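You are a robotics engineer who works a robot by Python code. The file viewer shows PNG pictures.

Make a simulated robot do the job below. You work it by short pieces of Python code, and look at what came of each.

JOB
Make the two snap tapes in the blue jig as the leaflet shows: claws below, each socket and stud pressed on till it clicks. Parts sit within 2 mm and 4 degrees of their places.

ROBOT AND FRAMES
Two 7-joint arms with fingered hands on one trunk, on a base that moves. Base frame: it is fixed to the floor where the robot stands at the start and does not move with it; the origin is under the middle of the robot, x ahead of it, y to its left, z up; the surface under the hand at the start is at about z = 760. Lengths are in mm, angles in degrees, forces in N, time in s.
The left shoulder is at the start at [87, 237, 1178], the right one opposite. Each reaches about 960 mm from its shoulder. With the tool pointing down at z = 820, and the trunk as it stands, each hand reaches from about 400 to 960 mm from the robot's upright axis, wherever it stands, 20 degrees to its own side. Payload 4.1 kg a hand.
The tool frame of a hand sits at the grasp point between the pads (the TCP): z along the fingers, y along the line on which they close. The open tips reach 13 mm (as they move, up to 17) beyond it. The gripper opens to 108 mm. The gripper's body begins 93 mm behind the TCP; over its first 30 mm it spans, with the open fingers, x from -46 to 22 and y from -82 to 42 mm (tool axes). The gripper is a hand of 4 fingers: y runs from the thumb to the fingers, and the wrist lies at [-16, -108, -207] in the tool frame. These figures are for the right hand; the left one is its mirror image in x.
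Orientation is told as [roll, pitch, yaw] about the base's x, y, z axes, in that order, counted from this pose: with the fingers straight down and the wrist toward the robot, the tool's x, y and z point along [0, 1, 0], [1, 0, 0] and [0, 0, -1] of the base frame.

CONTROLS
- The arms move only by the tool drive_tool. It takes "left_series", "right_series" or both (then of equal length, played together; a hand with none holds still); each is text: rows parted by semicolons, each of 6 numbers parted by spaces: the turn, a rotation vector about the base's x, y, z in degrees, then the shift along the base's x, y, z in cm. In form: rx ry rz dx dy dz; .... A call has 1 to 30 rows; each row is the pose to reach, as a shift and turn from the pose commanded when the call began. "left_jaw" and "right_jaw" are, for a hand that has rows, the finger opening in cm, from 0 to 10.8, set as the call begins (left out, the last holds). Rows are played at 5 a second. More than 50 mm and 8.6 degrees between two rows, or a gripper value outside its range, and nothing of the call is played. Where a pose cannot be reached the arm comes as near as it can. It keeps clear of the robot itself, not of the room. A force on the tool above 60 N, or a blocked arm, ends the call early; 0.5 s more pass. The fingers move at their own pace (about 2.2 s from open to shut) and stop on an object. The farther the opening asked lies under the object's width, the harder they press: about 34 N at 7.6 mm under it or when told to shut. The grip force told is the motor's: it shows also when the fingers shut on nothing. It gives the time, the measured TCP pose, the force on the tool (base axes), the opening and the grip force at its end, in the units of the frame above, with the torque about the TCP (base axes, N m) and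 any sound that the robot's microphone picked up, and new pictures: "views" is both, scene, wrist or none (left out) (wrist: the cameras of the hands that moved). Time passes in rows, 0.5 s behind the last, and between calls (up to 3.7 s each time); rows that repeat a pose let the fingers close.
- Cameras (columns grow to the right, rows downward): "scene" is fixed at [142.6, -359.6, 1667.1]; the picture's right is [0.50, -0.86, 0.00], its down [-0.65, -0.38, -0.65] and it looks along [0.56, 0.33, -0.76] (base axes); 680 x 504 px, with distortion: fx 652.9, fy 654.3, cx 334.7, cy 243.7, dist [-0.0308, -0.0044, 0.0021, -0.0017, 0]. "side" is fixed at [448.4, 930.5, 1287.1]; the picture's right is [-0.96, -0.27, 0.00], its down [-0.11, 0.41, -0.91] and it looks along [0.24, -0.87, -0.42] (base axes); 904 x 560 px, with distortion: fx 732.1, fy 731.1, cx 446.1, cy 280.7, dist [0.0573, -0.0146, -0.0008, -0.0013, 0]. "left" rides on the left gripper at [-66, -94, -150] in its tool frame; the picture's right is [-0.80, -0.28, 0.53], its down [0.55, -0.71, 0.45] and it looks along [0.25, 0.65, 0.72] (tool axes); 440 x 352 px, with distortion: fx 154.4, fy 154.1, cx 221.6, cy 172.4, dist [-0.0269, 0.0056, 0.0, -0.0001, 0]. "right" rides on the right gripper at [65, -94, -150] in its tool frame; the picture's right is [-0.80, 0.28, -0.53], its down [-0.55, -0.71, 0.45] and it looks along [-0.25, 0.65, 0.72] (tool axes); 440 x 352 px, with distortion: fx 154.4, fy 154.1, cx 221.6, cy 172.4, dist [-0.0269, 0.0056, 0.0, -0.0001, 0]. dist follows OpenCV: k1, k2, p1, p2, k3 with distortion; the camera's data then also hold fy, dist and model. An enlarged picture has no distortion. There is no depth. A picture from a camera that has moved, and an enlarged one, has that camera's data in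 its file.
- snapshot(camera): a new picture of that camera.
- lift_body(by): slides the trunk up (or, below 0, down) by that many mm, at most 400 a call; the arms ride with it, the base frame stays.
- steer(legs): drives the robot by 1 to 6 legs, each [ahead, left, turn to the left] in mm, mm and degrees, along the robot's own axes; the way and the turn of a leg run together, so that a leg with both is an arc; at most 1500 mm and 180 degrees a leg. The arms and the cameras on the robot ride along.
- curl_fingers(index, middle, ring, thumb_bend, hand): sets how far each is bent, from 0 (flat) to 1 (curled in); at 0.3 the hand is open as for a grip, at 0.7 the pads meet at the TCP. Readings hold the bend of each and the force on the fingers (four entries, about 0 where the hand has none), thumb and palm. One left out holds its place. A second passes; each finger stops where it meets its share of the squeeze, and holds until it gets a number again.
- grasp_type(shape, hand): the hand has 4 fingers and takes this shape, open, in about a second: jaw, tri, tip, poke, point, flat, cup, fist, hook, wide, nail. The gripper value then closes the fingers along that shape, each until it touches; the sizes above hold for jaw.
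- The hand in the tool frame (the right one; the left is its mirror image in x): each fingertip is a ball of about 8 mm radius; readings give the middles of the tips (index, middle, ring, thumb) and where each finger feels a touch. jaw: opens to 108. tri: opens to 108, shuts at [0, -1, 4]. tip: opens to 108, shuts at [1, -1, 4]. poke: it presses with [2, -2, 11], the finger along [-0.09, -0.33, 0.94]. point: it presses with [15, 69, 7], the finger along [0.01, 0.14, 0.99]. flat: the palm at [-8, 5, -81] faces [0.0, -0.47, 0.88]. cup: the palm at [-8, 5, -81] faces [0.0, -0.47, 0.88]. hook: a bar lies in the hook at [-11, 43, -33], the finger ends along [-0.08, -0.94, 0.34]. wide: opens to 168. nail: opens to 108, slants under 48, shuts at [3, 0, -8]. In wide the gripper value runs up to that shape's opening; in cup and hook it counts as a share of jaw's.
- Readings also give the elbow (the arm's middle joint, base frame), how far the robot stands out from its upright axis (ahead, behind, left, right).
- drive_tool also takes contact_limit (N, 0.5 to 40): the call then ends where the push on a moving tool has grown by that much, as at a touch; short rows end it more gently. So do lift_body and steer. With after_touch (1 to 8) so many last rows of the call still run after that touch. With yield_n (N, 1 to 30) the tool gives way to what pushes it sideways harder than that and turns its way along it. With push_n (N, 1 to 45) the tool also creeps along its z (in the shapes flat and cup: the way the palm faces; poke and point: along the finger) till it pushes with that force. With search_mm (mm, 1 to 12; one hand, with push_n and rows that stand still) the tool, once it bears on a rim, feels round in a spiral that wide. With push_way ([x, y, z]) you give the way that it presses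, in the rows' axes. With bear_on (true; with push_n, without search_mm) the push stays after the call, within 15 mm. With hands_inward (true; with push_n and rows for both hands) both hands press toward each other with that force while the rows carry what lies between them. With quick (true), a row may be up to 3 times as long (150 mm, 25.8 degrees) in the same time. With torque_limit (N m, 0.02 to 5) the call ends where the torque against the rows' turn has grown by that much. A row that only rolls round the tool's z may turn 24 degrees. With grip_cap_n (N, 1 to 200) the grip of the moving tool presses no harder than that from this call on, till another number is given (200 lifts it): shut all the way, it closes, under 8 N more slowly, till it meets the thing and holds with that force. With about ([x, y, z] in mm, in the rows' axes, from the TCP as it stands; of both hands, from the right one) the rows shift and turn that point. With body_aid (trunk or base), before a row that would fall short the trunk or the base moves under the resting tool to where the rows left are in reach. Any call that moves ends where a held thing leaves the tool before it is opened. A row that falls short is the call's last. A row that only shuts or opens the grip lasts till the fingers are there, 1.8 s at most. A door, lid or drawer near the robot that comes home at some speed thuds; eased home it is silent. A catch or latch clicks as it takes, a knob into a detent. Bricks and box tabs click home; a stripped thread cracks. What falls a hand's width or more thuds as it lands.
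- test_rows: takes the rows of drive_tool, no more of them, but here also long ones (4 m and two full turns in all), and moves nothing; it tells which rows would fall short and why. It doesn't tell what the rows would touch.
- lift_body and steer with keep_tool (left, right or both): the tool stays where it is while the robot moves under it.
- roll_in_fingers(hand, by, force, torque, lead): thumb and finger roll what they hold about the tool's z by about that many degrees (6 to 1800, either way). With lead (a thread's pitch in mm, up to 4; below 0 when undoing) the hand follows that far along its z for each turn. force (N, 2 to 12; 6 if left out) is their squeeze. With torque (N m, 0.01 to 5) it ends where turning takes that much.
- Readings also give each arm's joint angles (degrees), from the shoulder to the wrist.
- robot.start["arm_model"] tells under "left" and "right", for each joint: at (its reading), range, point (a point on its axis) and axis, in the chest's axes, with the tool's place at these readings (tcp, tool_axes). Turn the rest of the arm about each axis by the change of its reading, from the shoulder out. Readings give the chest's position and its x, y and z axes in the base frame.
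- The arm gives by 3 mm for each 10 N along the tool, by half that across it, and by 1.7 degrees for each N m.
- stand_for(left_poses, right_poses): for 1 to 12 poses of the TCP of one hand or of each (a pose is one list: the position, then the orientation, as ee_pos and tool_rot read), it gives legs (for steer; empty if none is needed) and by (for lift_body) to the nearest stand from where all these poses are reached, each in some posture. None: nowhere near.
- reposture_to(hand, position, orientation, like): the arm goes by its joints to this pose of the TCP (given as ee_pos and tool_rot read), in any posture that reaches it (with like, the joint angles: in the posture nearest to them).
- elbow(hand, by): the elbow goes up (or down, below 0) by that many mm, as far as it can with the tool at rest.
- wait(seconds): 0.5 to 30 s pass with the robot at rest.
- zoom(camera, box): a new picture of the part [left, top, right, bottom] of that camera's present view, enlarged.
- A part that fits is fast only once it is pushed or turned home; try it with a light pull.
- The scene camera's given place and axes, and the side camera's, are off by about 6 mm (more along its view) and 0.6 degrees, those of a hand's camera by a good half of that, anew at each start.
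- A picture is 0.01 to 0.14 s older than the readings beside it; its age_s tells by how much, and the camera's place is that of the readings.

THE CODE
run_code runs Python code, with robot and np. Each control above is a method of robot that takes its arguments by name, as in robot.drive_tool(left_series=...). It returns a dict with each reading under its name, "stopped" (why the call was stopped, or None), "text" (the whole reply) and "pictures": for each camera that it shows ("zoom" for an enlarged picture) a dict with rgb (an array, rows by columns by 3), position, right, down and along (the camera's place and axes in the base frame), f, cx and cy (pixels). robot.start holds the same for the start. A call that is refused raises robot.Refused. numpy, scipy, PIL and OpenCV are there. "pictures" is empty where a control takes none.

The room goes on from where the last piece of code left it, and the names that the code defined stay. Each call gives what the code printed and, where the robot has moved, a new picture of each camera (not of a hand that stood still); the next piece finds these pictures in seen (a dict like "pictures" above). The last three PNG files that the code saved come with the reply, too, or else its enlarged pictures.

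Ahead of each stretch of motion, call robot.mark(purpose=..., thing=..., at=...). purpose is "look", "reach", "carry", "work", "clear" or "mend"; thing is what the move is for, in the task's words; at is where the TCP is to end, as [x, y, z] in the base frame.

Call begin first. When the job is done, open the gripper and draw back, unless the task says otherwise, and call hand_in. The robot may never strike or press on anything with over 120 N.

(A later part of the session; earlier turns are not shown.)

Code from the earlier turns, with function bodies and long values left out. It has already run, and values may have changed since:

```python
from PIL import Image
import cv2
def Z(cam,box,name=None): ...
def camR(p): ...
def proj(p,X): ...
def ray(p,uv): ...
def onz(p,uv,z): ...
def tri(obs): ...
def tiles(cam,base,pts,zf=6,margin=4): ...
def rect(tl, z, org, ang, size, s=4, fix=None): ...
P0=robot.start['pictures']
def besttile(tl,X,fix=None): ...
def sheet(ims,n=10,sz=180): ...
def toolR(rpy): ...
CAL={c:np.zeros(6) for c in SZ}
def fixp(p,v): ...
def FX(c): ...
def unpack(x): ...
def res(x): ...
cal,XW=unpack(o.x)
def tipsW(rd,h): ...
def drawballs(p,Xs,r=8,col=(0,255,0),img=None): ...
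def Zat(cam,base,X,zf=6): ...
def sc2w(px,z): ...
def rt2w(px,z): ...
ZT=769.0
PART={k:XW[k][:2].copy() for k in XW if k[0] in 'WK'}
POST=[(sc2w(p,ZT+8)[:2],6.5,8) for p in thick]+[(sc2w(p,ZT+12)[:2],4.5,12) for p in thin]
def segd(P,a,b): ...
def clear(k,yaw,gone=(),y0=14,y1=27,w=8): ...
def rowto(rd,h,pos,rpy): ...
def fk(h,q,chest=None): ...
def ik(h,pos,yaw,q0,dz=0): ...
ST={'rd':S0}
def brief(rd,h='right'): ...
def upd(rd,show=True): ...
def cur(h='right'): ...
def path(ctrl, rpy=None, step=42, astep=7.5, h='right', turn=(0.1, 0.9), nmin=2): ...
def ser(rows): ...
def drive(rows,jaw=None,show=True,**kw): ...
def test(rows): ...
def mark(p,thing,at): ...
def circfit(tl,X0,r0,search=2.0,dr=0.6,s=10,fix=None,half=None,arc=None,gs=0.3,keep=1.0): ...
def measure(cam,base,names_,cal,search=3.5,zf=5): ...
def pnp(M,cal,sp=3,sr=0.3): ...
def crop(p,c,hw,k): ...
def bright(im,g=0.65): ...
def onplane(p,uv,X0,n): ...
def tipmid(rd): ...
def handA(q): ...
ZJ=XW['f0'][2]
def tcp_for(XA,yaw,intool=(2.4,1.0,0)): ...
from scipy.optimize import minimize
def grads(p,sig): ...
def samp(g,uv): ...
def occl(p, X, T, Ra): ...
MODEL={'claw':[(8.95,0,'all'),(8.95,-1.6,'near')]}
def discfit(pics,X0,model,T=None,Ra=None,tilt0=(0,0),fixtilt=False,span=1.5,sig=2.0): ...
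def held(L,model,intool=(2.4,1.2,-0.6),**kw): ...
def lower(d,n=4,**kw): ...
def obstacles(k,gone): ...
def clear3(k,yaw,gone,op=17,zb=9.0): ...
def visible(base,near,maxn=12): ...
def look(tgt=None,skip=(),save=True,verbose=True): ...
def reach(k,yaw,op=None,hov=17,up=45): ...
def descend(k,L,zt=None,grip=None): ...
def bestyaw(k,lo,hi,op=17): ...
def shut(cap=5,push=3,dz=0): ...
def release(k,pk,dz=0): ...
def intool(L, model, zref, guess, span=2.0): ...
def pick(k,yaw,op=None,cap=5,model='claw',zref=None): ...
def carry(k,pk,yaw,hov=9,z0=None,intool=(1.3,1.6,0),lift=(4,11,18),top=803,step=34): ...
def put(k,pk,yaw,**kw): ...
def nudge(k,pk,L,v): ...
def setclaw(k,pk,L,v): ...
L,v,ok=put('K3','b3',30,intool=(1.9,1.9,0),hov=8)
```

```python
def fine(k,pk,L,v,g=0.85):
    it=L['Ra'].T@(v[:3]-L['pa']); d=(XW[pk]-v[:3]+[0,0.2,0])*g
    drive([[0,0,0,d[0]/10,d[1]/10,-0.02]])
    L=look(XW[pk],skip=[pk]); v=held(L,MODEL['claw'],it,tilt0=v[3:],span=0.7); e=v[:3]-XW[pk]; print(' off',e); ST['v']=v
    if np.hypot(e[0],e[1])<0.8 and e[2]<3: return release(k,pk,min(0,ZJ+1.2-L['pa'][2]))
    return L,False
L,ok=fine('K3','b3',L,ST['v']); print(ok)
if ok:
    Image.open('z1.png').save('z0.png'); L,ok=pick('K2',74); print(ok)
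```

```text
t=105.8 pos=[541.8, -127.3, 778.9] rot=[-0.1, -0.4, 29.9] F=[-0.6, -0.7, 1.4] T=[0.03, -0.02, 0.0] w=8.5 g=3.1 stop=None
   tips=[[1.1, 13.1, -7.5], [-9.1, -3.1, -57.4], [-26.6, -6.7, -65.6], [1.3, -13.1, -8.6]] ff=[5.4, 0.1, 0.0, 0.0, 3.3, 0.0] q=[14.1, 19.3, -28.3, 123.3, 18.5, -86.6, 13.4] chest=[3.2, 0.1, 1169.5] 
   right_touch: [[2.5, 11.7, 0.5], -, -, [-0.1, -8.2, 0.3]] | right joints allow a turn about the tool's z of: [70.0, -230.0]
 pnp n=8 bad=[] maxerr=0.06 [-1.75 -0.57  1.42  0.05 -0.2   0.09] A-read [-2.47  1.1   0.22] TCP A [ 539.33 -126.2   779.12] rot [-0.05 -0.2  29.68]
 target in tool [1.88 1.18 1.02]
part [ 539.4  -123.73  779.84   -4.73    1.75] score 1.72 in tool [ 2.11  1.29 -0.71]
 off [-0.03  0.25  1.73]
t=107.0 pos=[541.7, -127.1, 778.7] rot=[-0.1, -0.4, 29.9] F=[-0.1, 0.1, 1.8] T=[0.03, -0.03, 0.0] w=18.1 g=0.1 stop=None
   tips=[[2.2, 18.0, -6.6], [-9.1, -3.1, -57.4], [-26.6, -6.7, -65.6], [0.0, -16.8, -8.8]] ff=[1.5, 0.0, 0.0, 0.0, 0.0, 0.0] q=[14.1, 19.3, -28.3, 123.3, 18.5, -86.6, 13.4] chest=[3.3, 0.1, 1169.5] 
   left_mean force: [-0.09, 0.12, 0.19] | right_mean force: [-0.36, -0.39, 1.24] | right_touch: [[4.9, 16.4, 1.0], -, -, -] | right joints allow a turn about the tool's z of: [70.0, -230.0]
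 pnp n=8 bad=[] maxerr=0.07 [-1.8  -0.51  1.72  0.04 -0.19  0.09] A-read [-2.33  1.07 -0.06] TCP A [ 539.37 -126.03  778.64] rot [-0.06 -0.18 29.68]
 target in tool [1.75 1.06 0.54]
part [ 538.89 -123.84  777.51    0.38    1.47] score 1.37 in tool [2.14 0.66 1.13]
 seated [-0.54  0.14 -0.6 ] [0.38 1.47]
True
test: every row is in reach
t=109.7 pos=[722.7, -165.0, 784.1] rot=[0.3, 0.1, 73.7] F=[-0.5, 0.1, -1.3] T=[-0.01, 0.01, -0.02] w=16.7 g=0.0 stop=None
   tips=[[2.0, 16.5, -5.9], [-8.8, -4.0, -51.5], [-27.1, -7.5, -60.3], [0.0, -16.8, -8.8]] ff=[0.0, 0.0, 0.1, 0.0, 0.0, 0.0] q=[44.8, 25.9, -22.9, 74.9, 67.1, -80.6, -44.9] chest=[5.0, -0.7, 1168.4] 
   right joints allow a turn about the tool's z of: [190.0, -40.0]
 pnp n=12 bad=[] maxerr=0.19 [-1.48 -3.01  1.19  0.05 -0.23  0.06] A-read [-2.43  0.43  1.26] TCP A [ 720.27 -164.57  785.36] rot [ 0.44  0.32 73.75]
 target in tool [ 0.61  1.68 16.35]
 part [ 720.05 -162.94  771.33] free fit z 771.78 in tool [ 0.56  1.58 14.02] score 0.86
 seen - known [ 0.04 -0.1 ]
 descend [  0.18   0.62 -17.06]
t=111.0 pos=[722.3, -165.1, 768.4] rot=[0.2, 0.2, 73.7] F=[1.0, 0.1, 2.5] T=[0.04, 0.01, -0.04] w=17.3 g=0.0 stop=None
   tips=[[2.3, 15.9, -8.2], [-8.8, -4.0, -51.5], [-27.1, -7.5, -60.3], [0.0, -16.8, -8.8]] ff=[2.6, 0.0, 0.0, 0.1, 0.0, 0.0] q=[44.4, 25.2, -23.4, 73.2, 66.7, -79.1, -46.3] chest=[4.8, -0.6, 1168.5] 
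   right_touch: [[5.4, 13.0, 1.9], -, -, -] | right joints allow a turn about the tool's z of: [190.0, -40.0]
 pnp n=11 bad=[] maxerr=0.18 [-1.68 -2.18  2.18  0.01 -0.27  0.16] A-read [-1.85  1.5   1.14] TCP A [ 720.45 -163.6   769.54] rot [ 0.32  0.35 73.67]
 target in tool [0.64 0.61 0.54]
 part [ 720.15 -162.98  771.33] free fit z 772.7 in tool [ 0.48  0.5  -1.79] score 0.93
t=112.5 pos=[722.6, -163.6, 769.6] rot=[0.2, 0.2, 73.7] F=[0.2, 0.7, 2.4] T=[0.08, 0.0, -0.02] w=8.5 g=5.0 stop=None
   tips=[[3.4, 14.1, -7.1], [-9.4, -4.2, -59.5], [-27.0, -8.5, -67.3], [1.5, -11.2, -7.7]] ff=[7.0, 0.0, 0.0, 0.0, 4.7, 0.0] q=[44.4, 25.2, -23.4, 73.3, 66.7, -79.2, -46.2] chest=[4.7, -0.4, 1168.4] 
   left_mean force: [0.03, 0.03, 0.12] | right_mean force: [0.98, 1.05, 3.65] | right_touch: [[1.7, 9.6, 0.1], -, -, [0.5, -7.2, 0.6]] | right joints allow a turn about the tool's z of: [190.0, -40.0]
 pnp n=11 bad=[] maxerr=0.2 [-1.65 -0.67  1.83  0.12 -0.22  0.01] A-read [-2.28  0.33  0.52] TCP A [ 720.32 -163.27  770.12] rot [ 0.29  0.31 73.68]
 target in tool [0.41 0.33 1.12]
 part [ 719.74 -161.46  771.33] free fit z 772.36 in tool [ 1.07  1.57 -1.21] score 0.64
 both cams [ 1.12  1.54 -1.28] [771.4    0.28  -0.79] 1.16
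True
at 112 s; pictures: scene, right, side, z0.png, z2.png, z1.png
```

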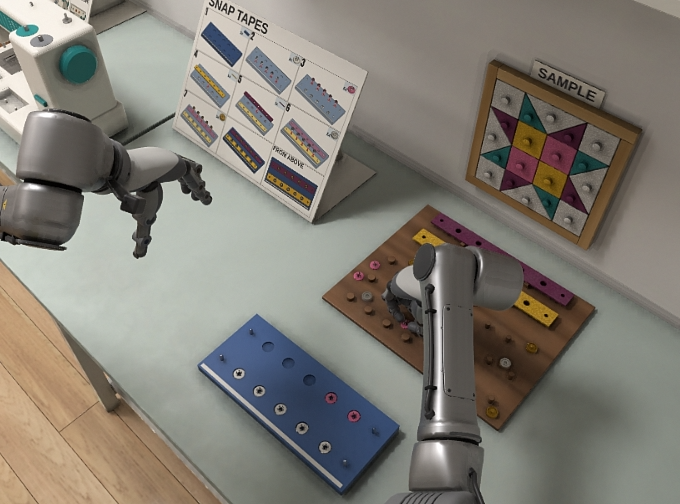

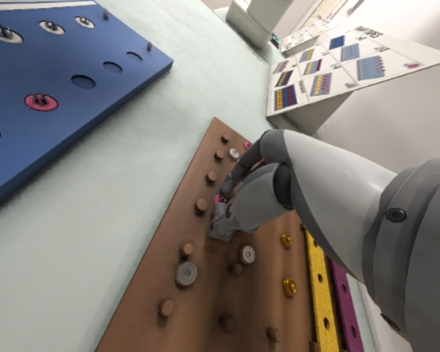

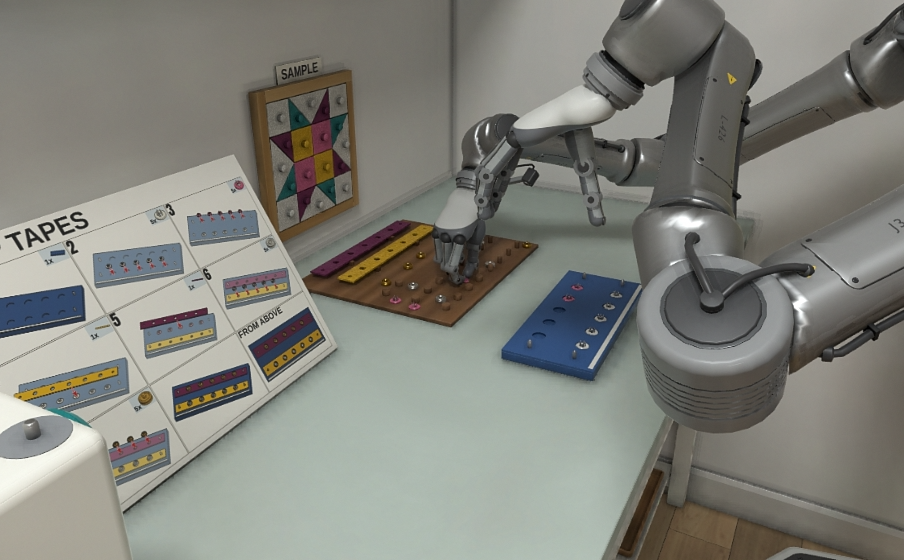

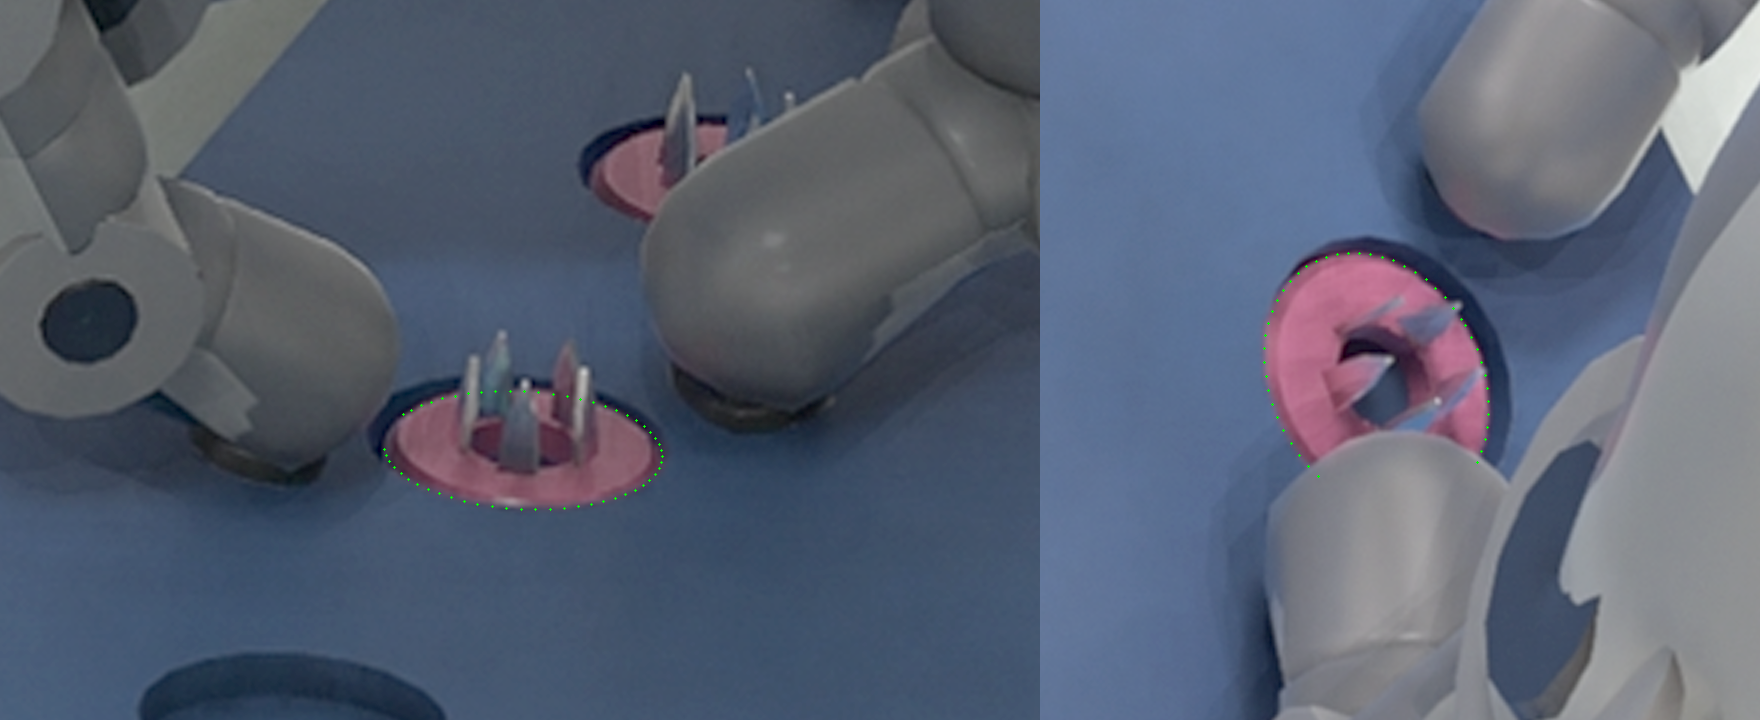

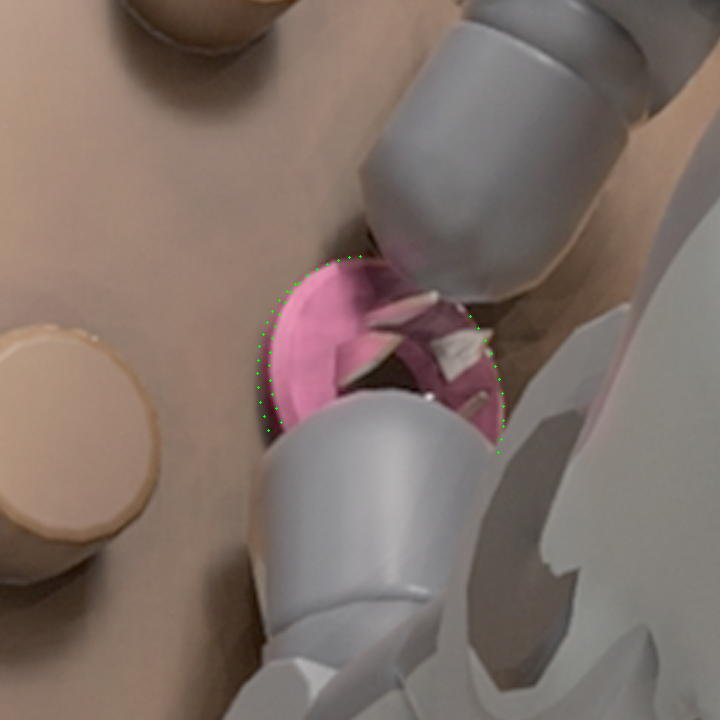

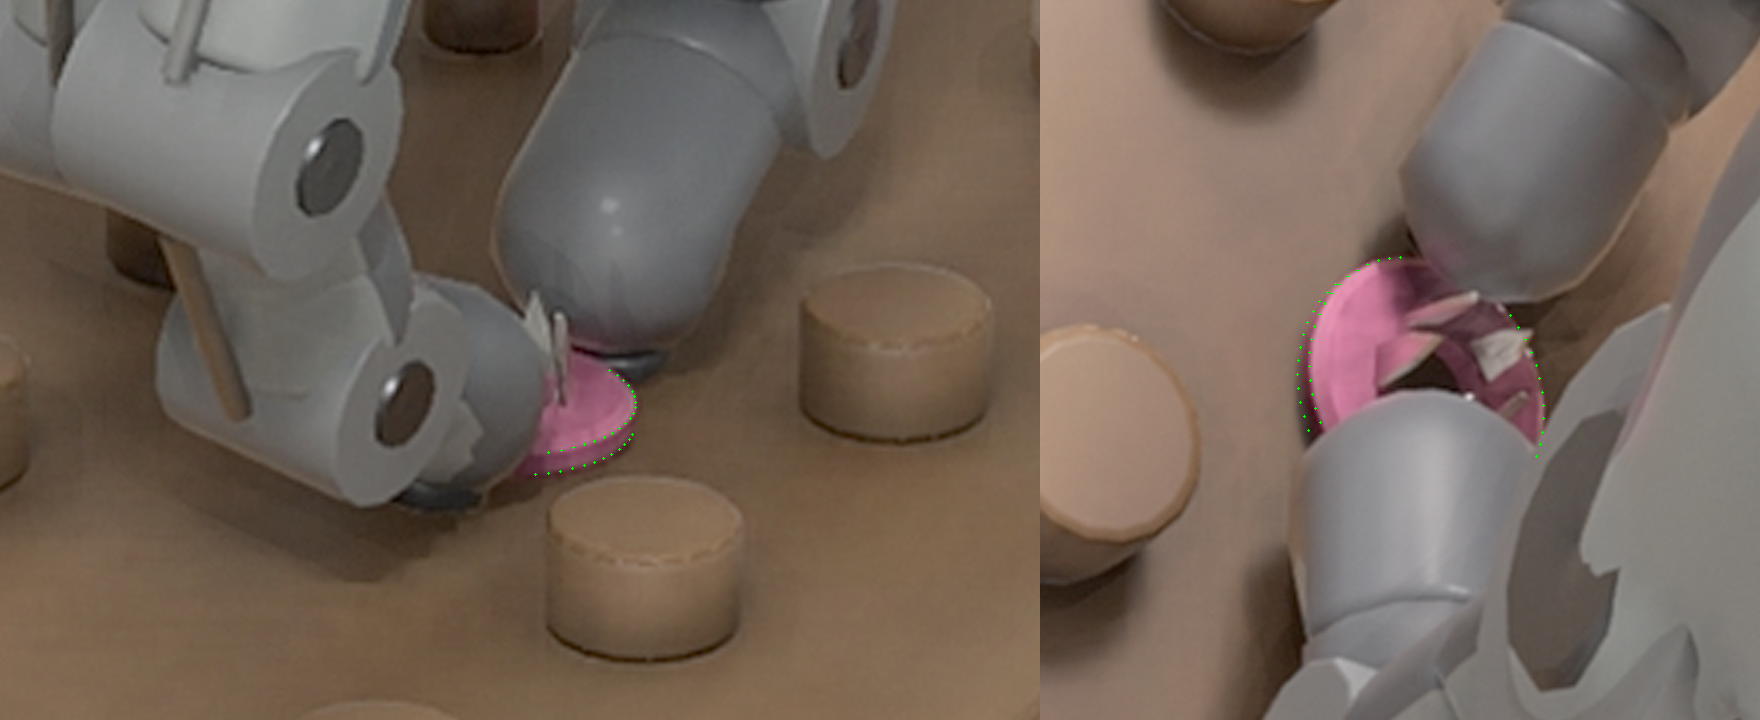

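```python
def aimfix(d):
    d=np.array(d,float); d[0]+=0.35+0.6*np.clip((d[0]+0.3)/0.8,0,1); d[1]+=0.2; return d
def setclaw(k,pk,L,v):
    it=L['Ra'].T@(v[:3]-L['pa'])
    d=aimfix(XW[pk]-v[:3]); d[2]=(ZJ+0.9)-L['pa'][2]; print(' lower',d)
    lower(d,n=4,contact_limit=5)
    L=look(XW[pk],skip=[pk]); v=held(L,MODEL['claw'],it,tilt0=v[3:],span=0.7); e=v[:3]-XW[pk]; print(' off',e); ST['v']=v
    if np.hypot(e[0],e[1])<0.72 and e[2]<3.0: return release(k,pk,min(0,ZJ+1.2-L['pa'][2]))
    return L,False
def back(yaw,it,dx=2.0): return np.array(it,float)-toolR([0,0,yaw]).T@np.array([dx,0,0])
L,v,ok=put('K2','b2',36,intool=back(36,(1.4,1.8,0)),hov=9); print(ok)
```

```text
test: every row is in reach
t=115.3 pos=[552.7, -85.1, 785.2] rot=[-0.1, 0.3, 36.2] F=[0.3, -0.2, -0.2] T=[0.01, -0.02, 0.01] w=8.6 g=3.3 stop=None
   tips=[[2.2, 15.0, -7.7], [-9.8, -2.1, -59.5], [-26.9, -6.2, -67.3], [1.7, -11.9, -9.2]] ff=[3.3, 0.0, 0.1, 0.1, 3.1, 0.0] q=[19.0, 17.5, -31.4, 120.2, 21.4, -87.2, 11.7] chest=[5.6, 2.2, 1169.9] 
   right_touch: [[0.9, 10.4, 0.3], -, -, [-1.6, -5.9, -1.3]] | right joints allow a turn about the tool's z of: [70.0, -230.0]
 pnp n=8 bad=[] maxerr=0.07 [-2.   -0.98  1.52  0.11 -0.21  0.11] A-read [-2.7   1.97  1.23] TCP A [550.   -83.13 786.43] rot [-0.07  0.41 36.  ]
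 target in tool [3.68 0.47 8.32]
part [551.15 -80.92 787.3   -6.39   2.62] score 1.5 in tool [ 1.1   2.23 -0.89]
[ 2.99 -1.01  9.19]
 lower [-2.64  1.21 -7.42]
t=116.6 pos=[548.4, -83.7, 778.8] rot=[-0.1, 0.3, 36.2] F=[-0.3, 0.3, 1.0] T=[0.0, 0.0, 0.02] w=9.2 g=3.4 stop=None
   tips=[[2.7, 14.2, -6.9], [-9.8, -2.1, -59.5], [-27.4, -6.5, -66.1], [1.7, -11.9, -9.2]] ff=[5.0, 0.0, 0.0, 0.0, 3.1, 0.0] q=[18.2, 17.4, -31.9, 119.9, 20.7, -86.3, 11.5] chest=[5.3, 2.2, 1170.0] 
   right_touch: [[1.9, 11.3, 0.9], -, -, [-1.7, -7.3, -0.9]] | right joints allow a turn about the tool's z of: [70.0, -230.0]
 pnp n=8 bad=[] maxerr=0.05 [-2.18 -0.89  0.69  0.01 -0.21  0.12] A-read [-1.84  1.71  0.95] TCP A [546.56 -81.99 779.75] rot [-0.04  0.36 36.08]
 target in tool [0.73 2.53 1.63]
part [547.76 -79.73 780.72  -6.63   1.83] score 1.7 in tool [ 1.12  2.29 -0.99]
 off [-0.41  0.19  2.61]
t=117.7 pos=[548.2, -84.1, 778.6] rot=[-0.1, 0.2, 36.2] F=[-0.7, -0.3, 2.0] T=[0.02, -0.04, 0.01] w=16.3 g=0.0 stop=None
   tips=[[2.0, 17.8, -6.9], [-9.2, -3.6, -58.0], [-27.4, -6.5, -66.1], [1.1, -15.9, -9.1]] ff=[2.3, 0.1, 0.0, 0.0, 0.1, 0.1] q=[18.2, 17.4, -31.9, 120.0, 20.8, -86.3, 11.5] chest=[5.2, 2.1, 1170.0] 
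   right_touch: [[5.4, 15.1, 2.1], -, -, -] | right joints allow a turn about the tool's z of: [70.0, -230.0]
 pnp n=8 bad=[] maxerr=0.06 [-2.2  -0.9   1.03  0.01 -0.21  0.11] A-read [-1.59  1.78  0.72] TCP A [546.61 -82.32 779.32] rot [-0.05  0.35 36.08]
 target in tool [1.03 2.68 1.2 ]
part [547.65 -80.11 777.48  -0.47   1.55] score 1.37 in tool [1.18 2.15 1.83]
 seated [-0.52 -0.2  -0.62] [-0.47  1.55]
True
at 118 s; pictures: scene, right, side, z0.png, z1.png
```

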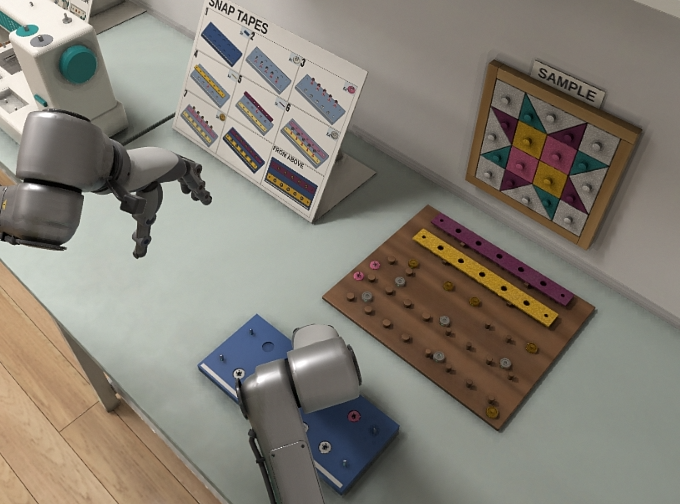

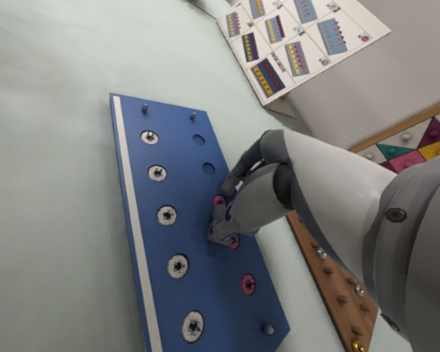

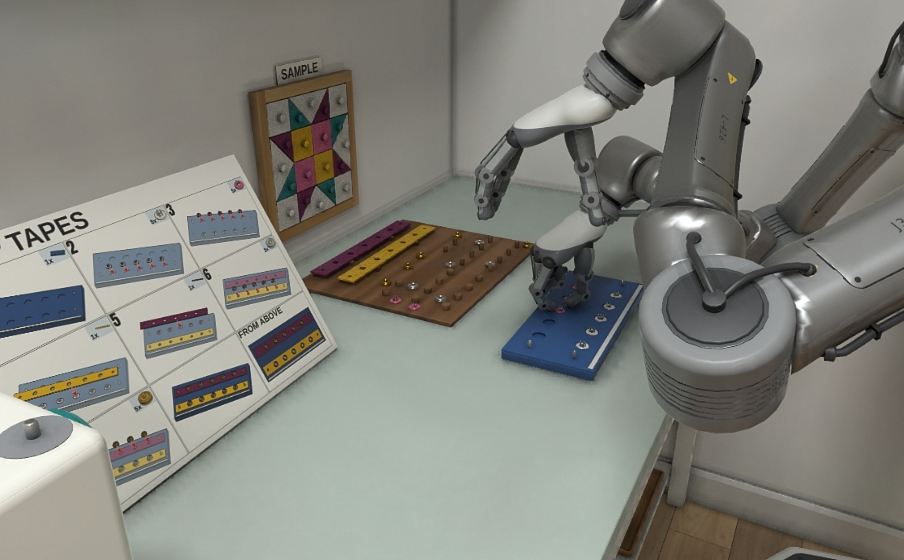

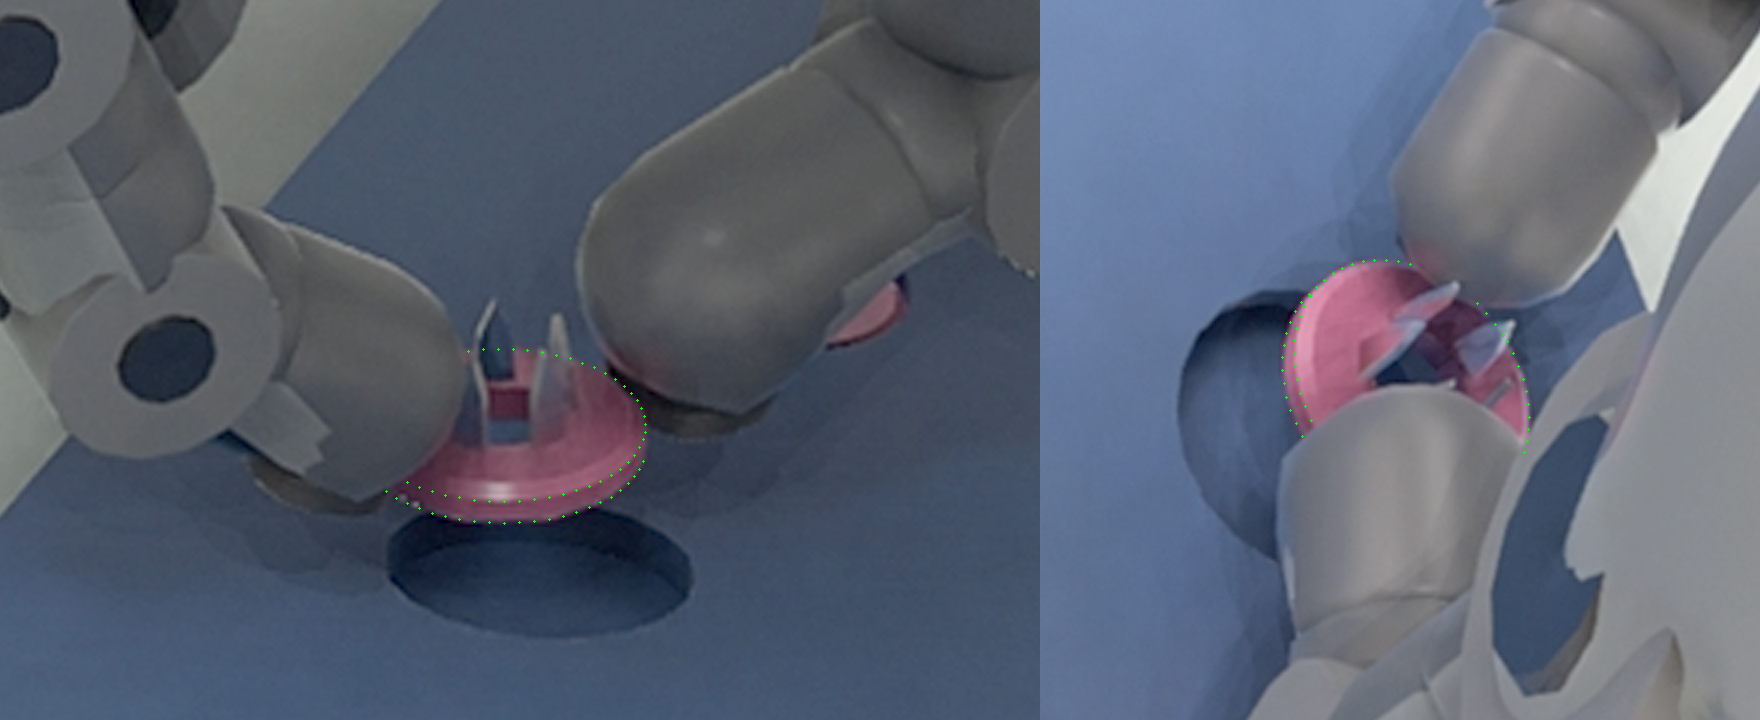

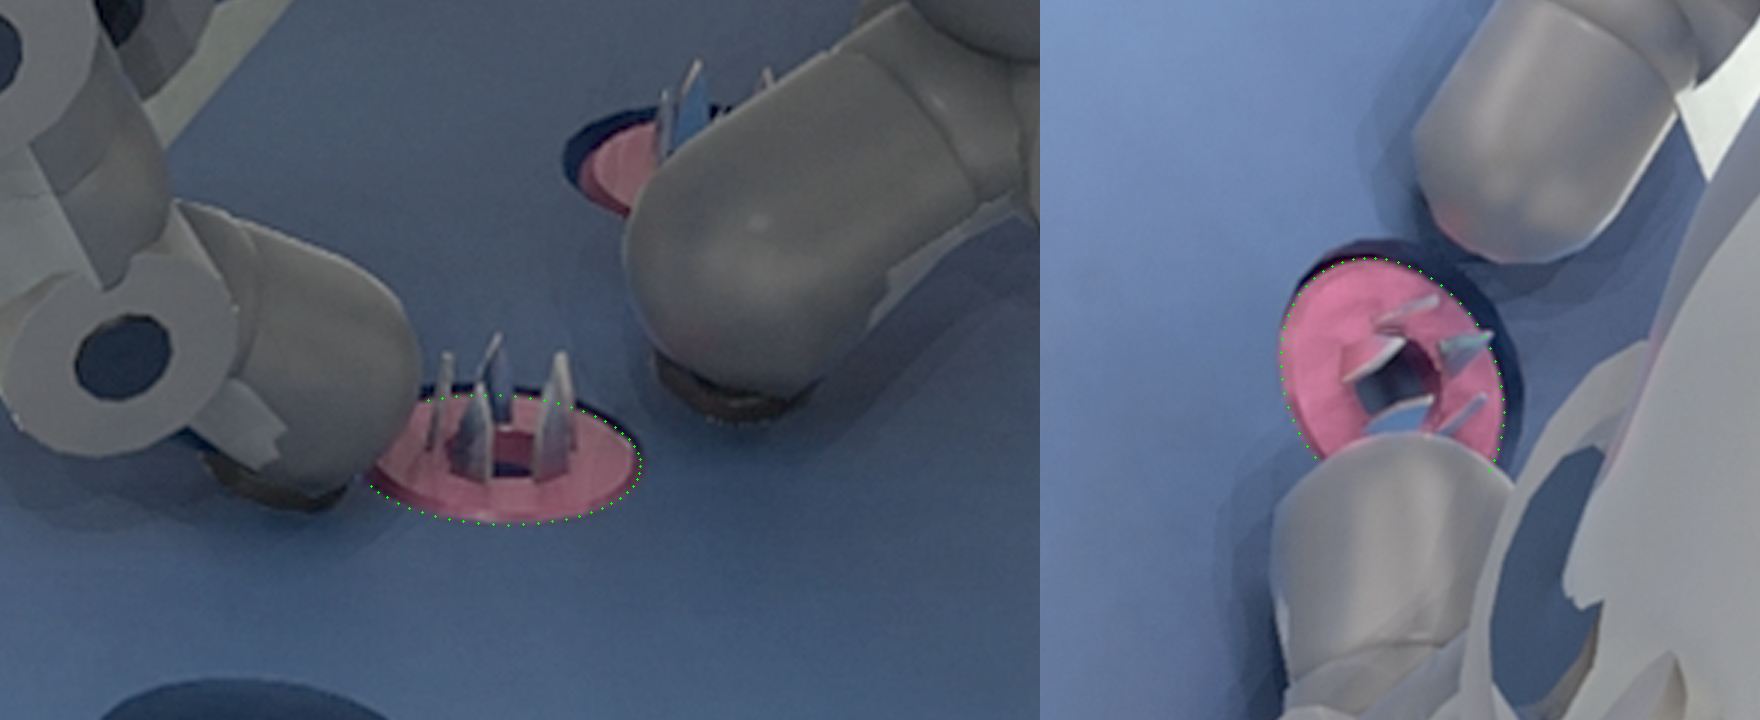

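```python
def sidecrop(X,hw=(55,45),k=8):
    p=fixp(Zat('side',fixp(P0['side'],CAL['side']),[X]),CAL['side']); return crop(p,proj(p,X)[0],hw,k)
def scenecrop(X,hw=(55,45),k=8):
    p=fixp(Zat('scene',fixp(P0['scene'],CAL['scene']),[X]),CAL['scene']); return crop(p,proj(p,X)[0],hw,k)
def drawc(p,X,circs,img=None):
    im=bright(p['rgb']) if img is None else img; th=np.linspace(0,2*np.pi,40,endpoint=False)
    for i,(r,h) in enumerate(circs):
        for u in proj(p,X+np.c_[r*np.cos(th),r*np.sin(th),h+0*th]): cv2.circle(im,(int(round(u[0])),int(round(u[1]))),1,[(0,255,0),(255,0,0),(0,255,255),(255,0,255),(0,0,255),(255,255,0)][i%6],-1)
    return im
XS=np.r_[PART['S1'],ZT]; XG=np.r_[PART['G1'],ZT]
cs=[(9,0),(9,4.5),(7.8,6.2),(6.4,6.2),(3.6,5.5)]; cg=[(9,0),(9,4),(7.8,5.5),(6.4,5.5),(2,9.8)]
S_=[sidecrop(XS+[0,0,3]),scenecrop(XS+[0,0,3])]; G_=[sidecrop(XG+[0,0,4]),scenecrop(XG+[0,0,4])]
Image.fromarray(np.vstack([np.hstack([drawc(p,XS,cs) for p in S_]),np.hstack([drawc(p,XG,cg) for p in G_])])).save('z1.png')
```

```text
at 118 s; pictures: z1.png
```

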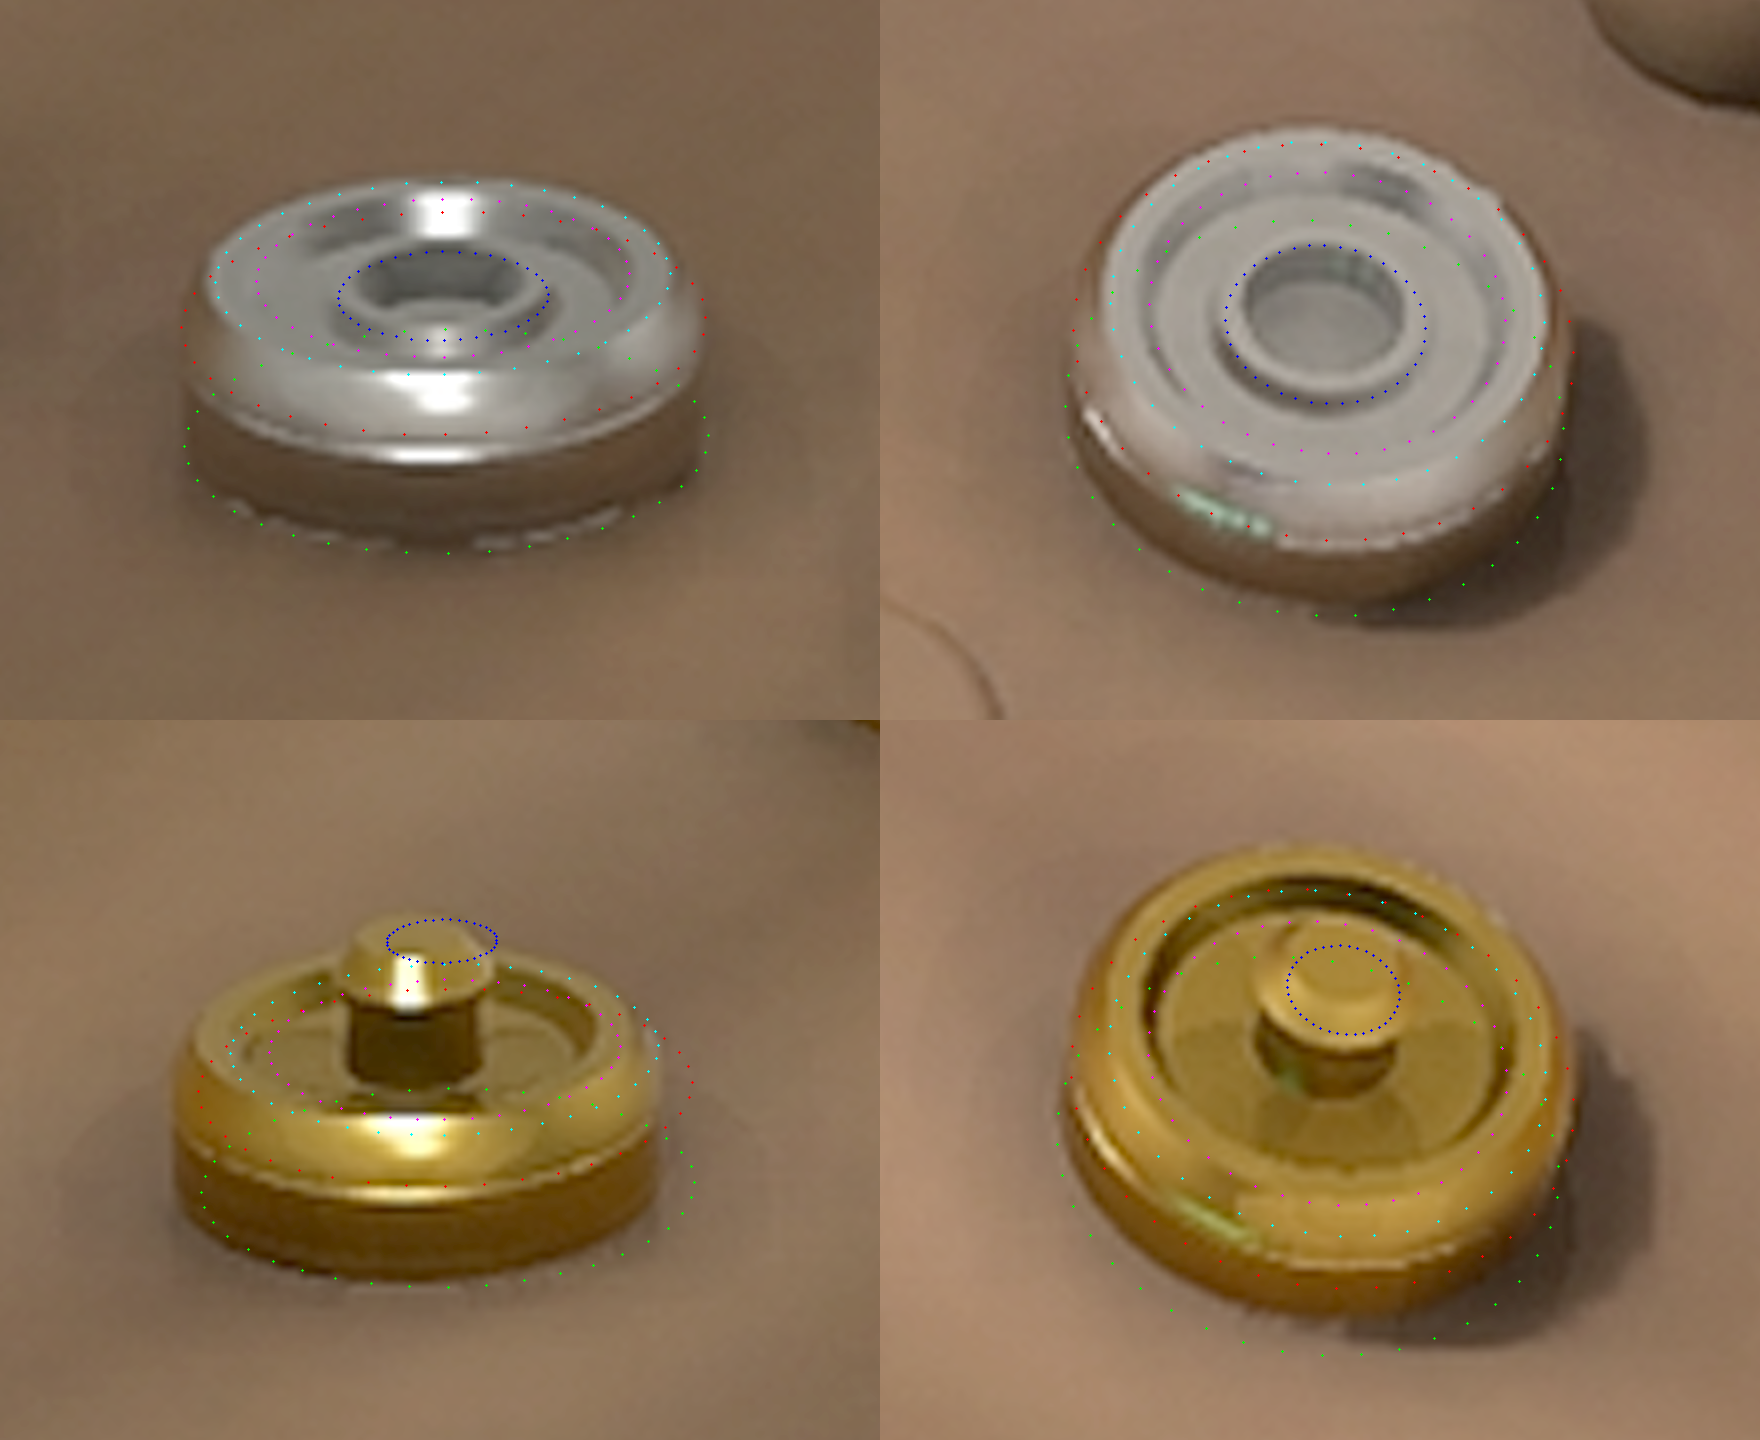

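```python
def edge_score(pics,G,X,c,tilt=None):
    th=np.linspace(0,2*np.pi,120,endpoint=False); U=np.c_[np.cos(th),np.sin(th),0*th]; V=np.c_[-np.sin(th),np.cos(th),0*th]; s=0
    for p,g in zip(pics,G):
        d=p['position']-X; d[2]=0; d/=np.linalg.norm(d); m=U@d>0.1 if c[2]=='near' else U@d<-0.1 if c[2]=='far' else th>-1
        P=X+U[m]*c[0]+[0,0,c[1]]; uv=proj(p,P); t=proj(p,P+.1*V[m])-uv; t/=np.linalg.norm(t,axis=1)[:,None]; a=samp(g,uv)
        gn=((a[:,:3]*-t[:,1:]+a[:,3:]*t[:,:1])**2).sum(1); gt=((a[:,:3]*t[:,:1]+a[:,3:]*t[:,1:])**2).sum(1); s+=(np.maximum(gn-gt,1e-9)**0.3).sum()
    return s/100
SG=[k for k in PART if k[0] in 'SG']
CR={k:[sidecrop(np.r_[PART[k],ZT+3],(50,45),4),scenecrop(np.r_[PART[k],ZT+3],(50,45),4)] for k in SG}
GR={k:[grads(p,2.2) for p in CR[k]] for k in SG}
MODEL['S']=[(8.9,0.3,'near'),(9.0,3.4,'near'),(8.0,6.2,'far'),(6.6,6.3,'far'),(2.9,5.7,'all')]
MODEL['G']=[(8.9,0.3,'near'),(9.0,3.4,'near'),(8.0,6.2,'far'),(6.6,6.3,'far'),(2.8,9.0,'near')]
def fitxy(pics,G,c0,model,span):
    f=lambda u:-sum(edge_score(pics,G,np.r_[u,ZT],c) for c in model)
    g=np.arange(-span,span+.01,0.3); u=min([c0+[a,b] for a in g for b in g],key=f)
    o=minimize(f,u,method='Nelder-Mead',options=dict(initial_simplex=u+np.array([[0,0],[.15,0],[0,.15]]),xatol=.01)); return o.x
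for it in range(2):
    for k in SG: PART[k]=fitxy(CR[k],GR[k],PART[k],MODEL[k[0]],1.8 if it==0 else .3)
    for t in 'SG':
        for i,c in enumerate(MODEL[t]):
            f=lambda u:-sum(edge_score(CR[k],GR[k],np.r_[PART[k],ZT],(u[0],u[1],c[2])) for k in SG if k[0]==t)+0.5*((u-np.array(c[:2]))**2).sum()
            o=minimize(f,c[:2],method='Nelder-Mead',options=dict(initial_simplex=np.array(c[:2])+np.array([[0,0],[.12,0],[0,.12]]),xatol=.01)); MODEL[t][i]=(round(o.x[0],2),round(o.x[1],2),c[2])
print(MODEL,{k:PART[k] for k in SG})
ims=[[drawc(p,np.r_[PART[k],ZT],[c[:2] for c in MODEL[k[0]]]) for p in CR[k]] for k in SG]
Image.fromarray(np.vstack([np.hstack([ims[i+5*j][c] for i in range(5)]) for j in range(2) for c in range(2)])).save('z1.png')
PM={6.5:[(6.5,0.1,'near'),(6.2,7.85,'all')],4.5:[(4.5,0.1,'near'),(4.2,11.85,'all')]}; ims=[]
for i,(c,r,h) in enumerate(POST):
    pics=[sidecrop(np.r_[c,ZT+h/2],(40,40),4),scenecrop(np.r_[c,ZT+h/2],(40,40),4)]; c2=fitxy(pics,[grads(p,2.2) for p in pics],c,PM[r],1.2); print(i,c2-c,end='; ')
    POST[i]=(c2,r,h); ims+=[drawc(p,np.r_[c2,ZT],[m[:2] for m in PM[r]]) for p in pics]
Image.fromarray(sheet(ims,10,200)).save('z2.png')
```

```text
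{'claw': [(8.95, 0, 'all'), (8.95, -1.6, 'near')], 'S': [(np.float64(8.97), np.float64(0.5), 'near'), (np.float64(9.04), np.float64(3.49), 'near'), (np.float64(8.0), np.float64(6.24), 'far'), (np.float64(6.71), np.float64(6.33), 'far'), (np.float64(2.94), np.float64(6.1), 'all')], 'G': [(np.float64(8.8), np.float64(0.32), 'near'), (np.float64(9.0), np.float64(3.48), 'near'), (np.float64(7.96), np.float64(6.28), 'far'), (np.float64(6.73), np.float64(6.31), 'far'), (np.float64(2.87), np.float64(8.55), 'near')]} {'S0': array([735.99, -79.44]), 'S1': array([ 792.67, -113.36]), 'S2': array([ 756.24, -213.73]), 'S3': array([ 689.36, -234.1 ]), 'S4': array([ 730.58, -329.85]), 'G0': array([ 840.91, -116.16]), 'G1': array([ 826.5 , -189.92]), 'G2': array([ 818.73, -242.24]), 'G3': array([ 779.52, -356.88]), 'G4': array([ 642.19, -342.22])}
0 [-0.16  0.27]; 1 [-0.07  0.16]; 2 [-0.06 -0.13]; 3 [-0.02 -0.18]; 4 [ 0.11 -0.09]; 5 [ 0.2  -0.13]; 6 [-0.07 -0.31]; 7 [ 0.1  -0.11]; 8 [ 0.17 -0.2 ]; 9 [ 0.01 -0.13]; 10 [ 0.86 -0.02]; 11 [ 0.67 -0.16]; 12 [ 0.66 -0.13]; 13 [0.91 0.11]; 14 [ 0.66 -0.11]; 15 [ 0.49 -0.07]; 16 [ 0.55 -0.06]; 17 [ 0.63 -0.2 ]; 18 [ 0.75 -0.27]; 19 [ 0.54 -0.25];
at 118 s; pictures: z1.png, z2.png
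```

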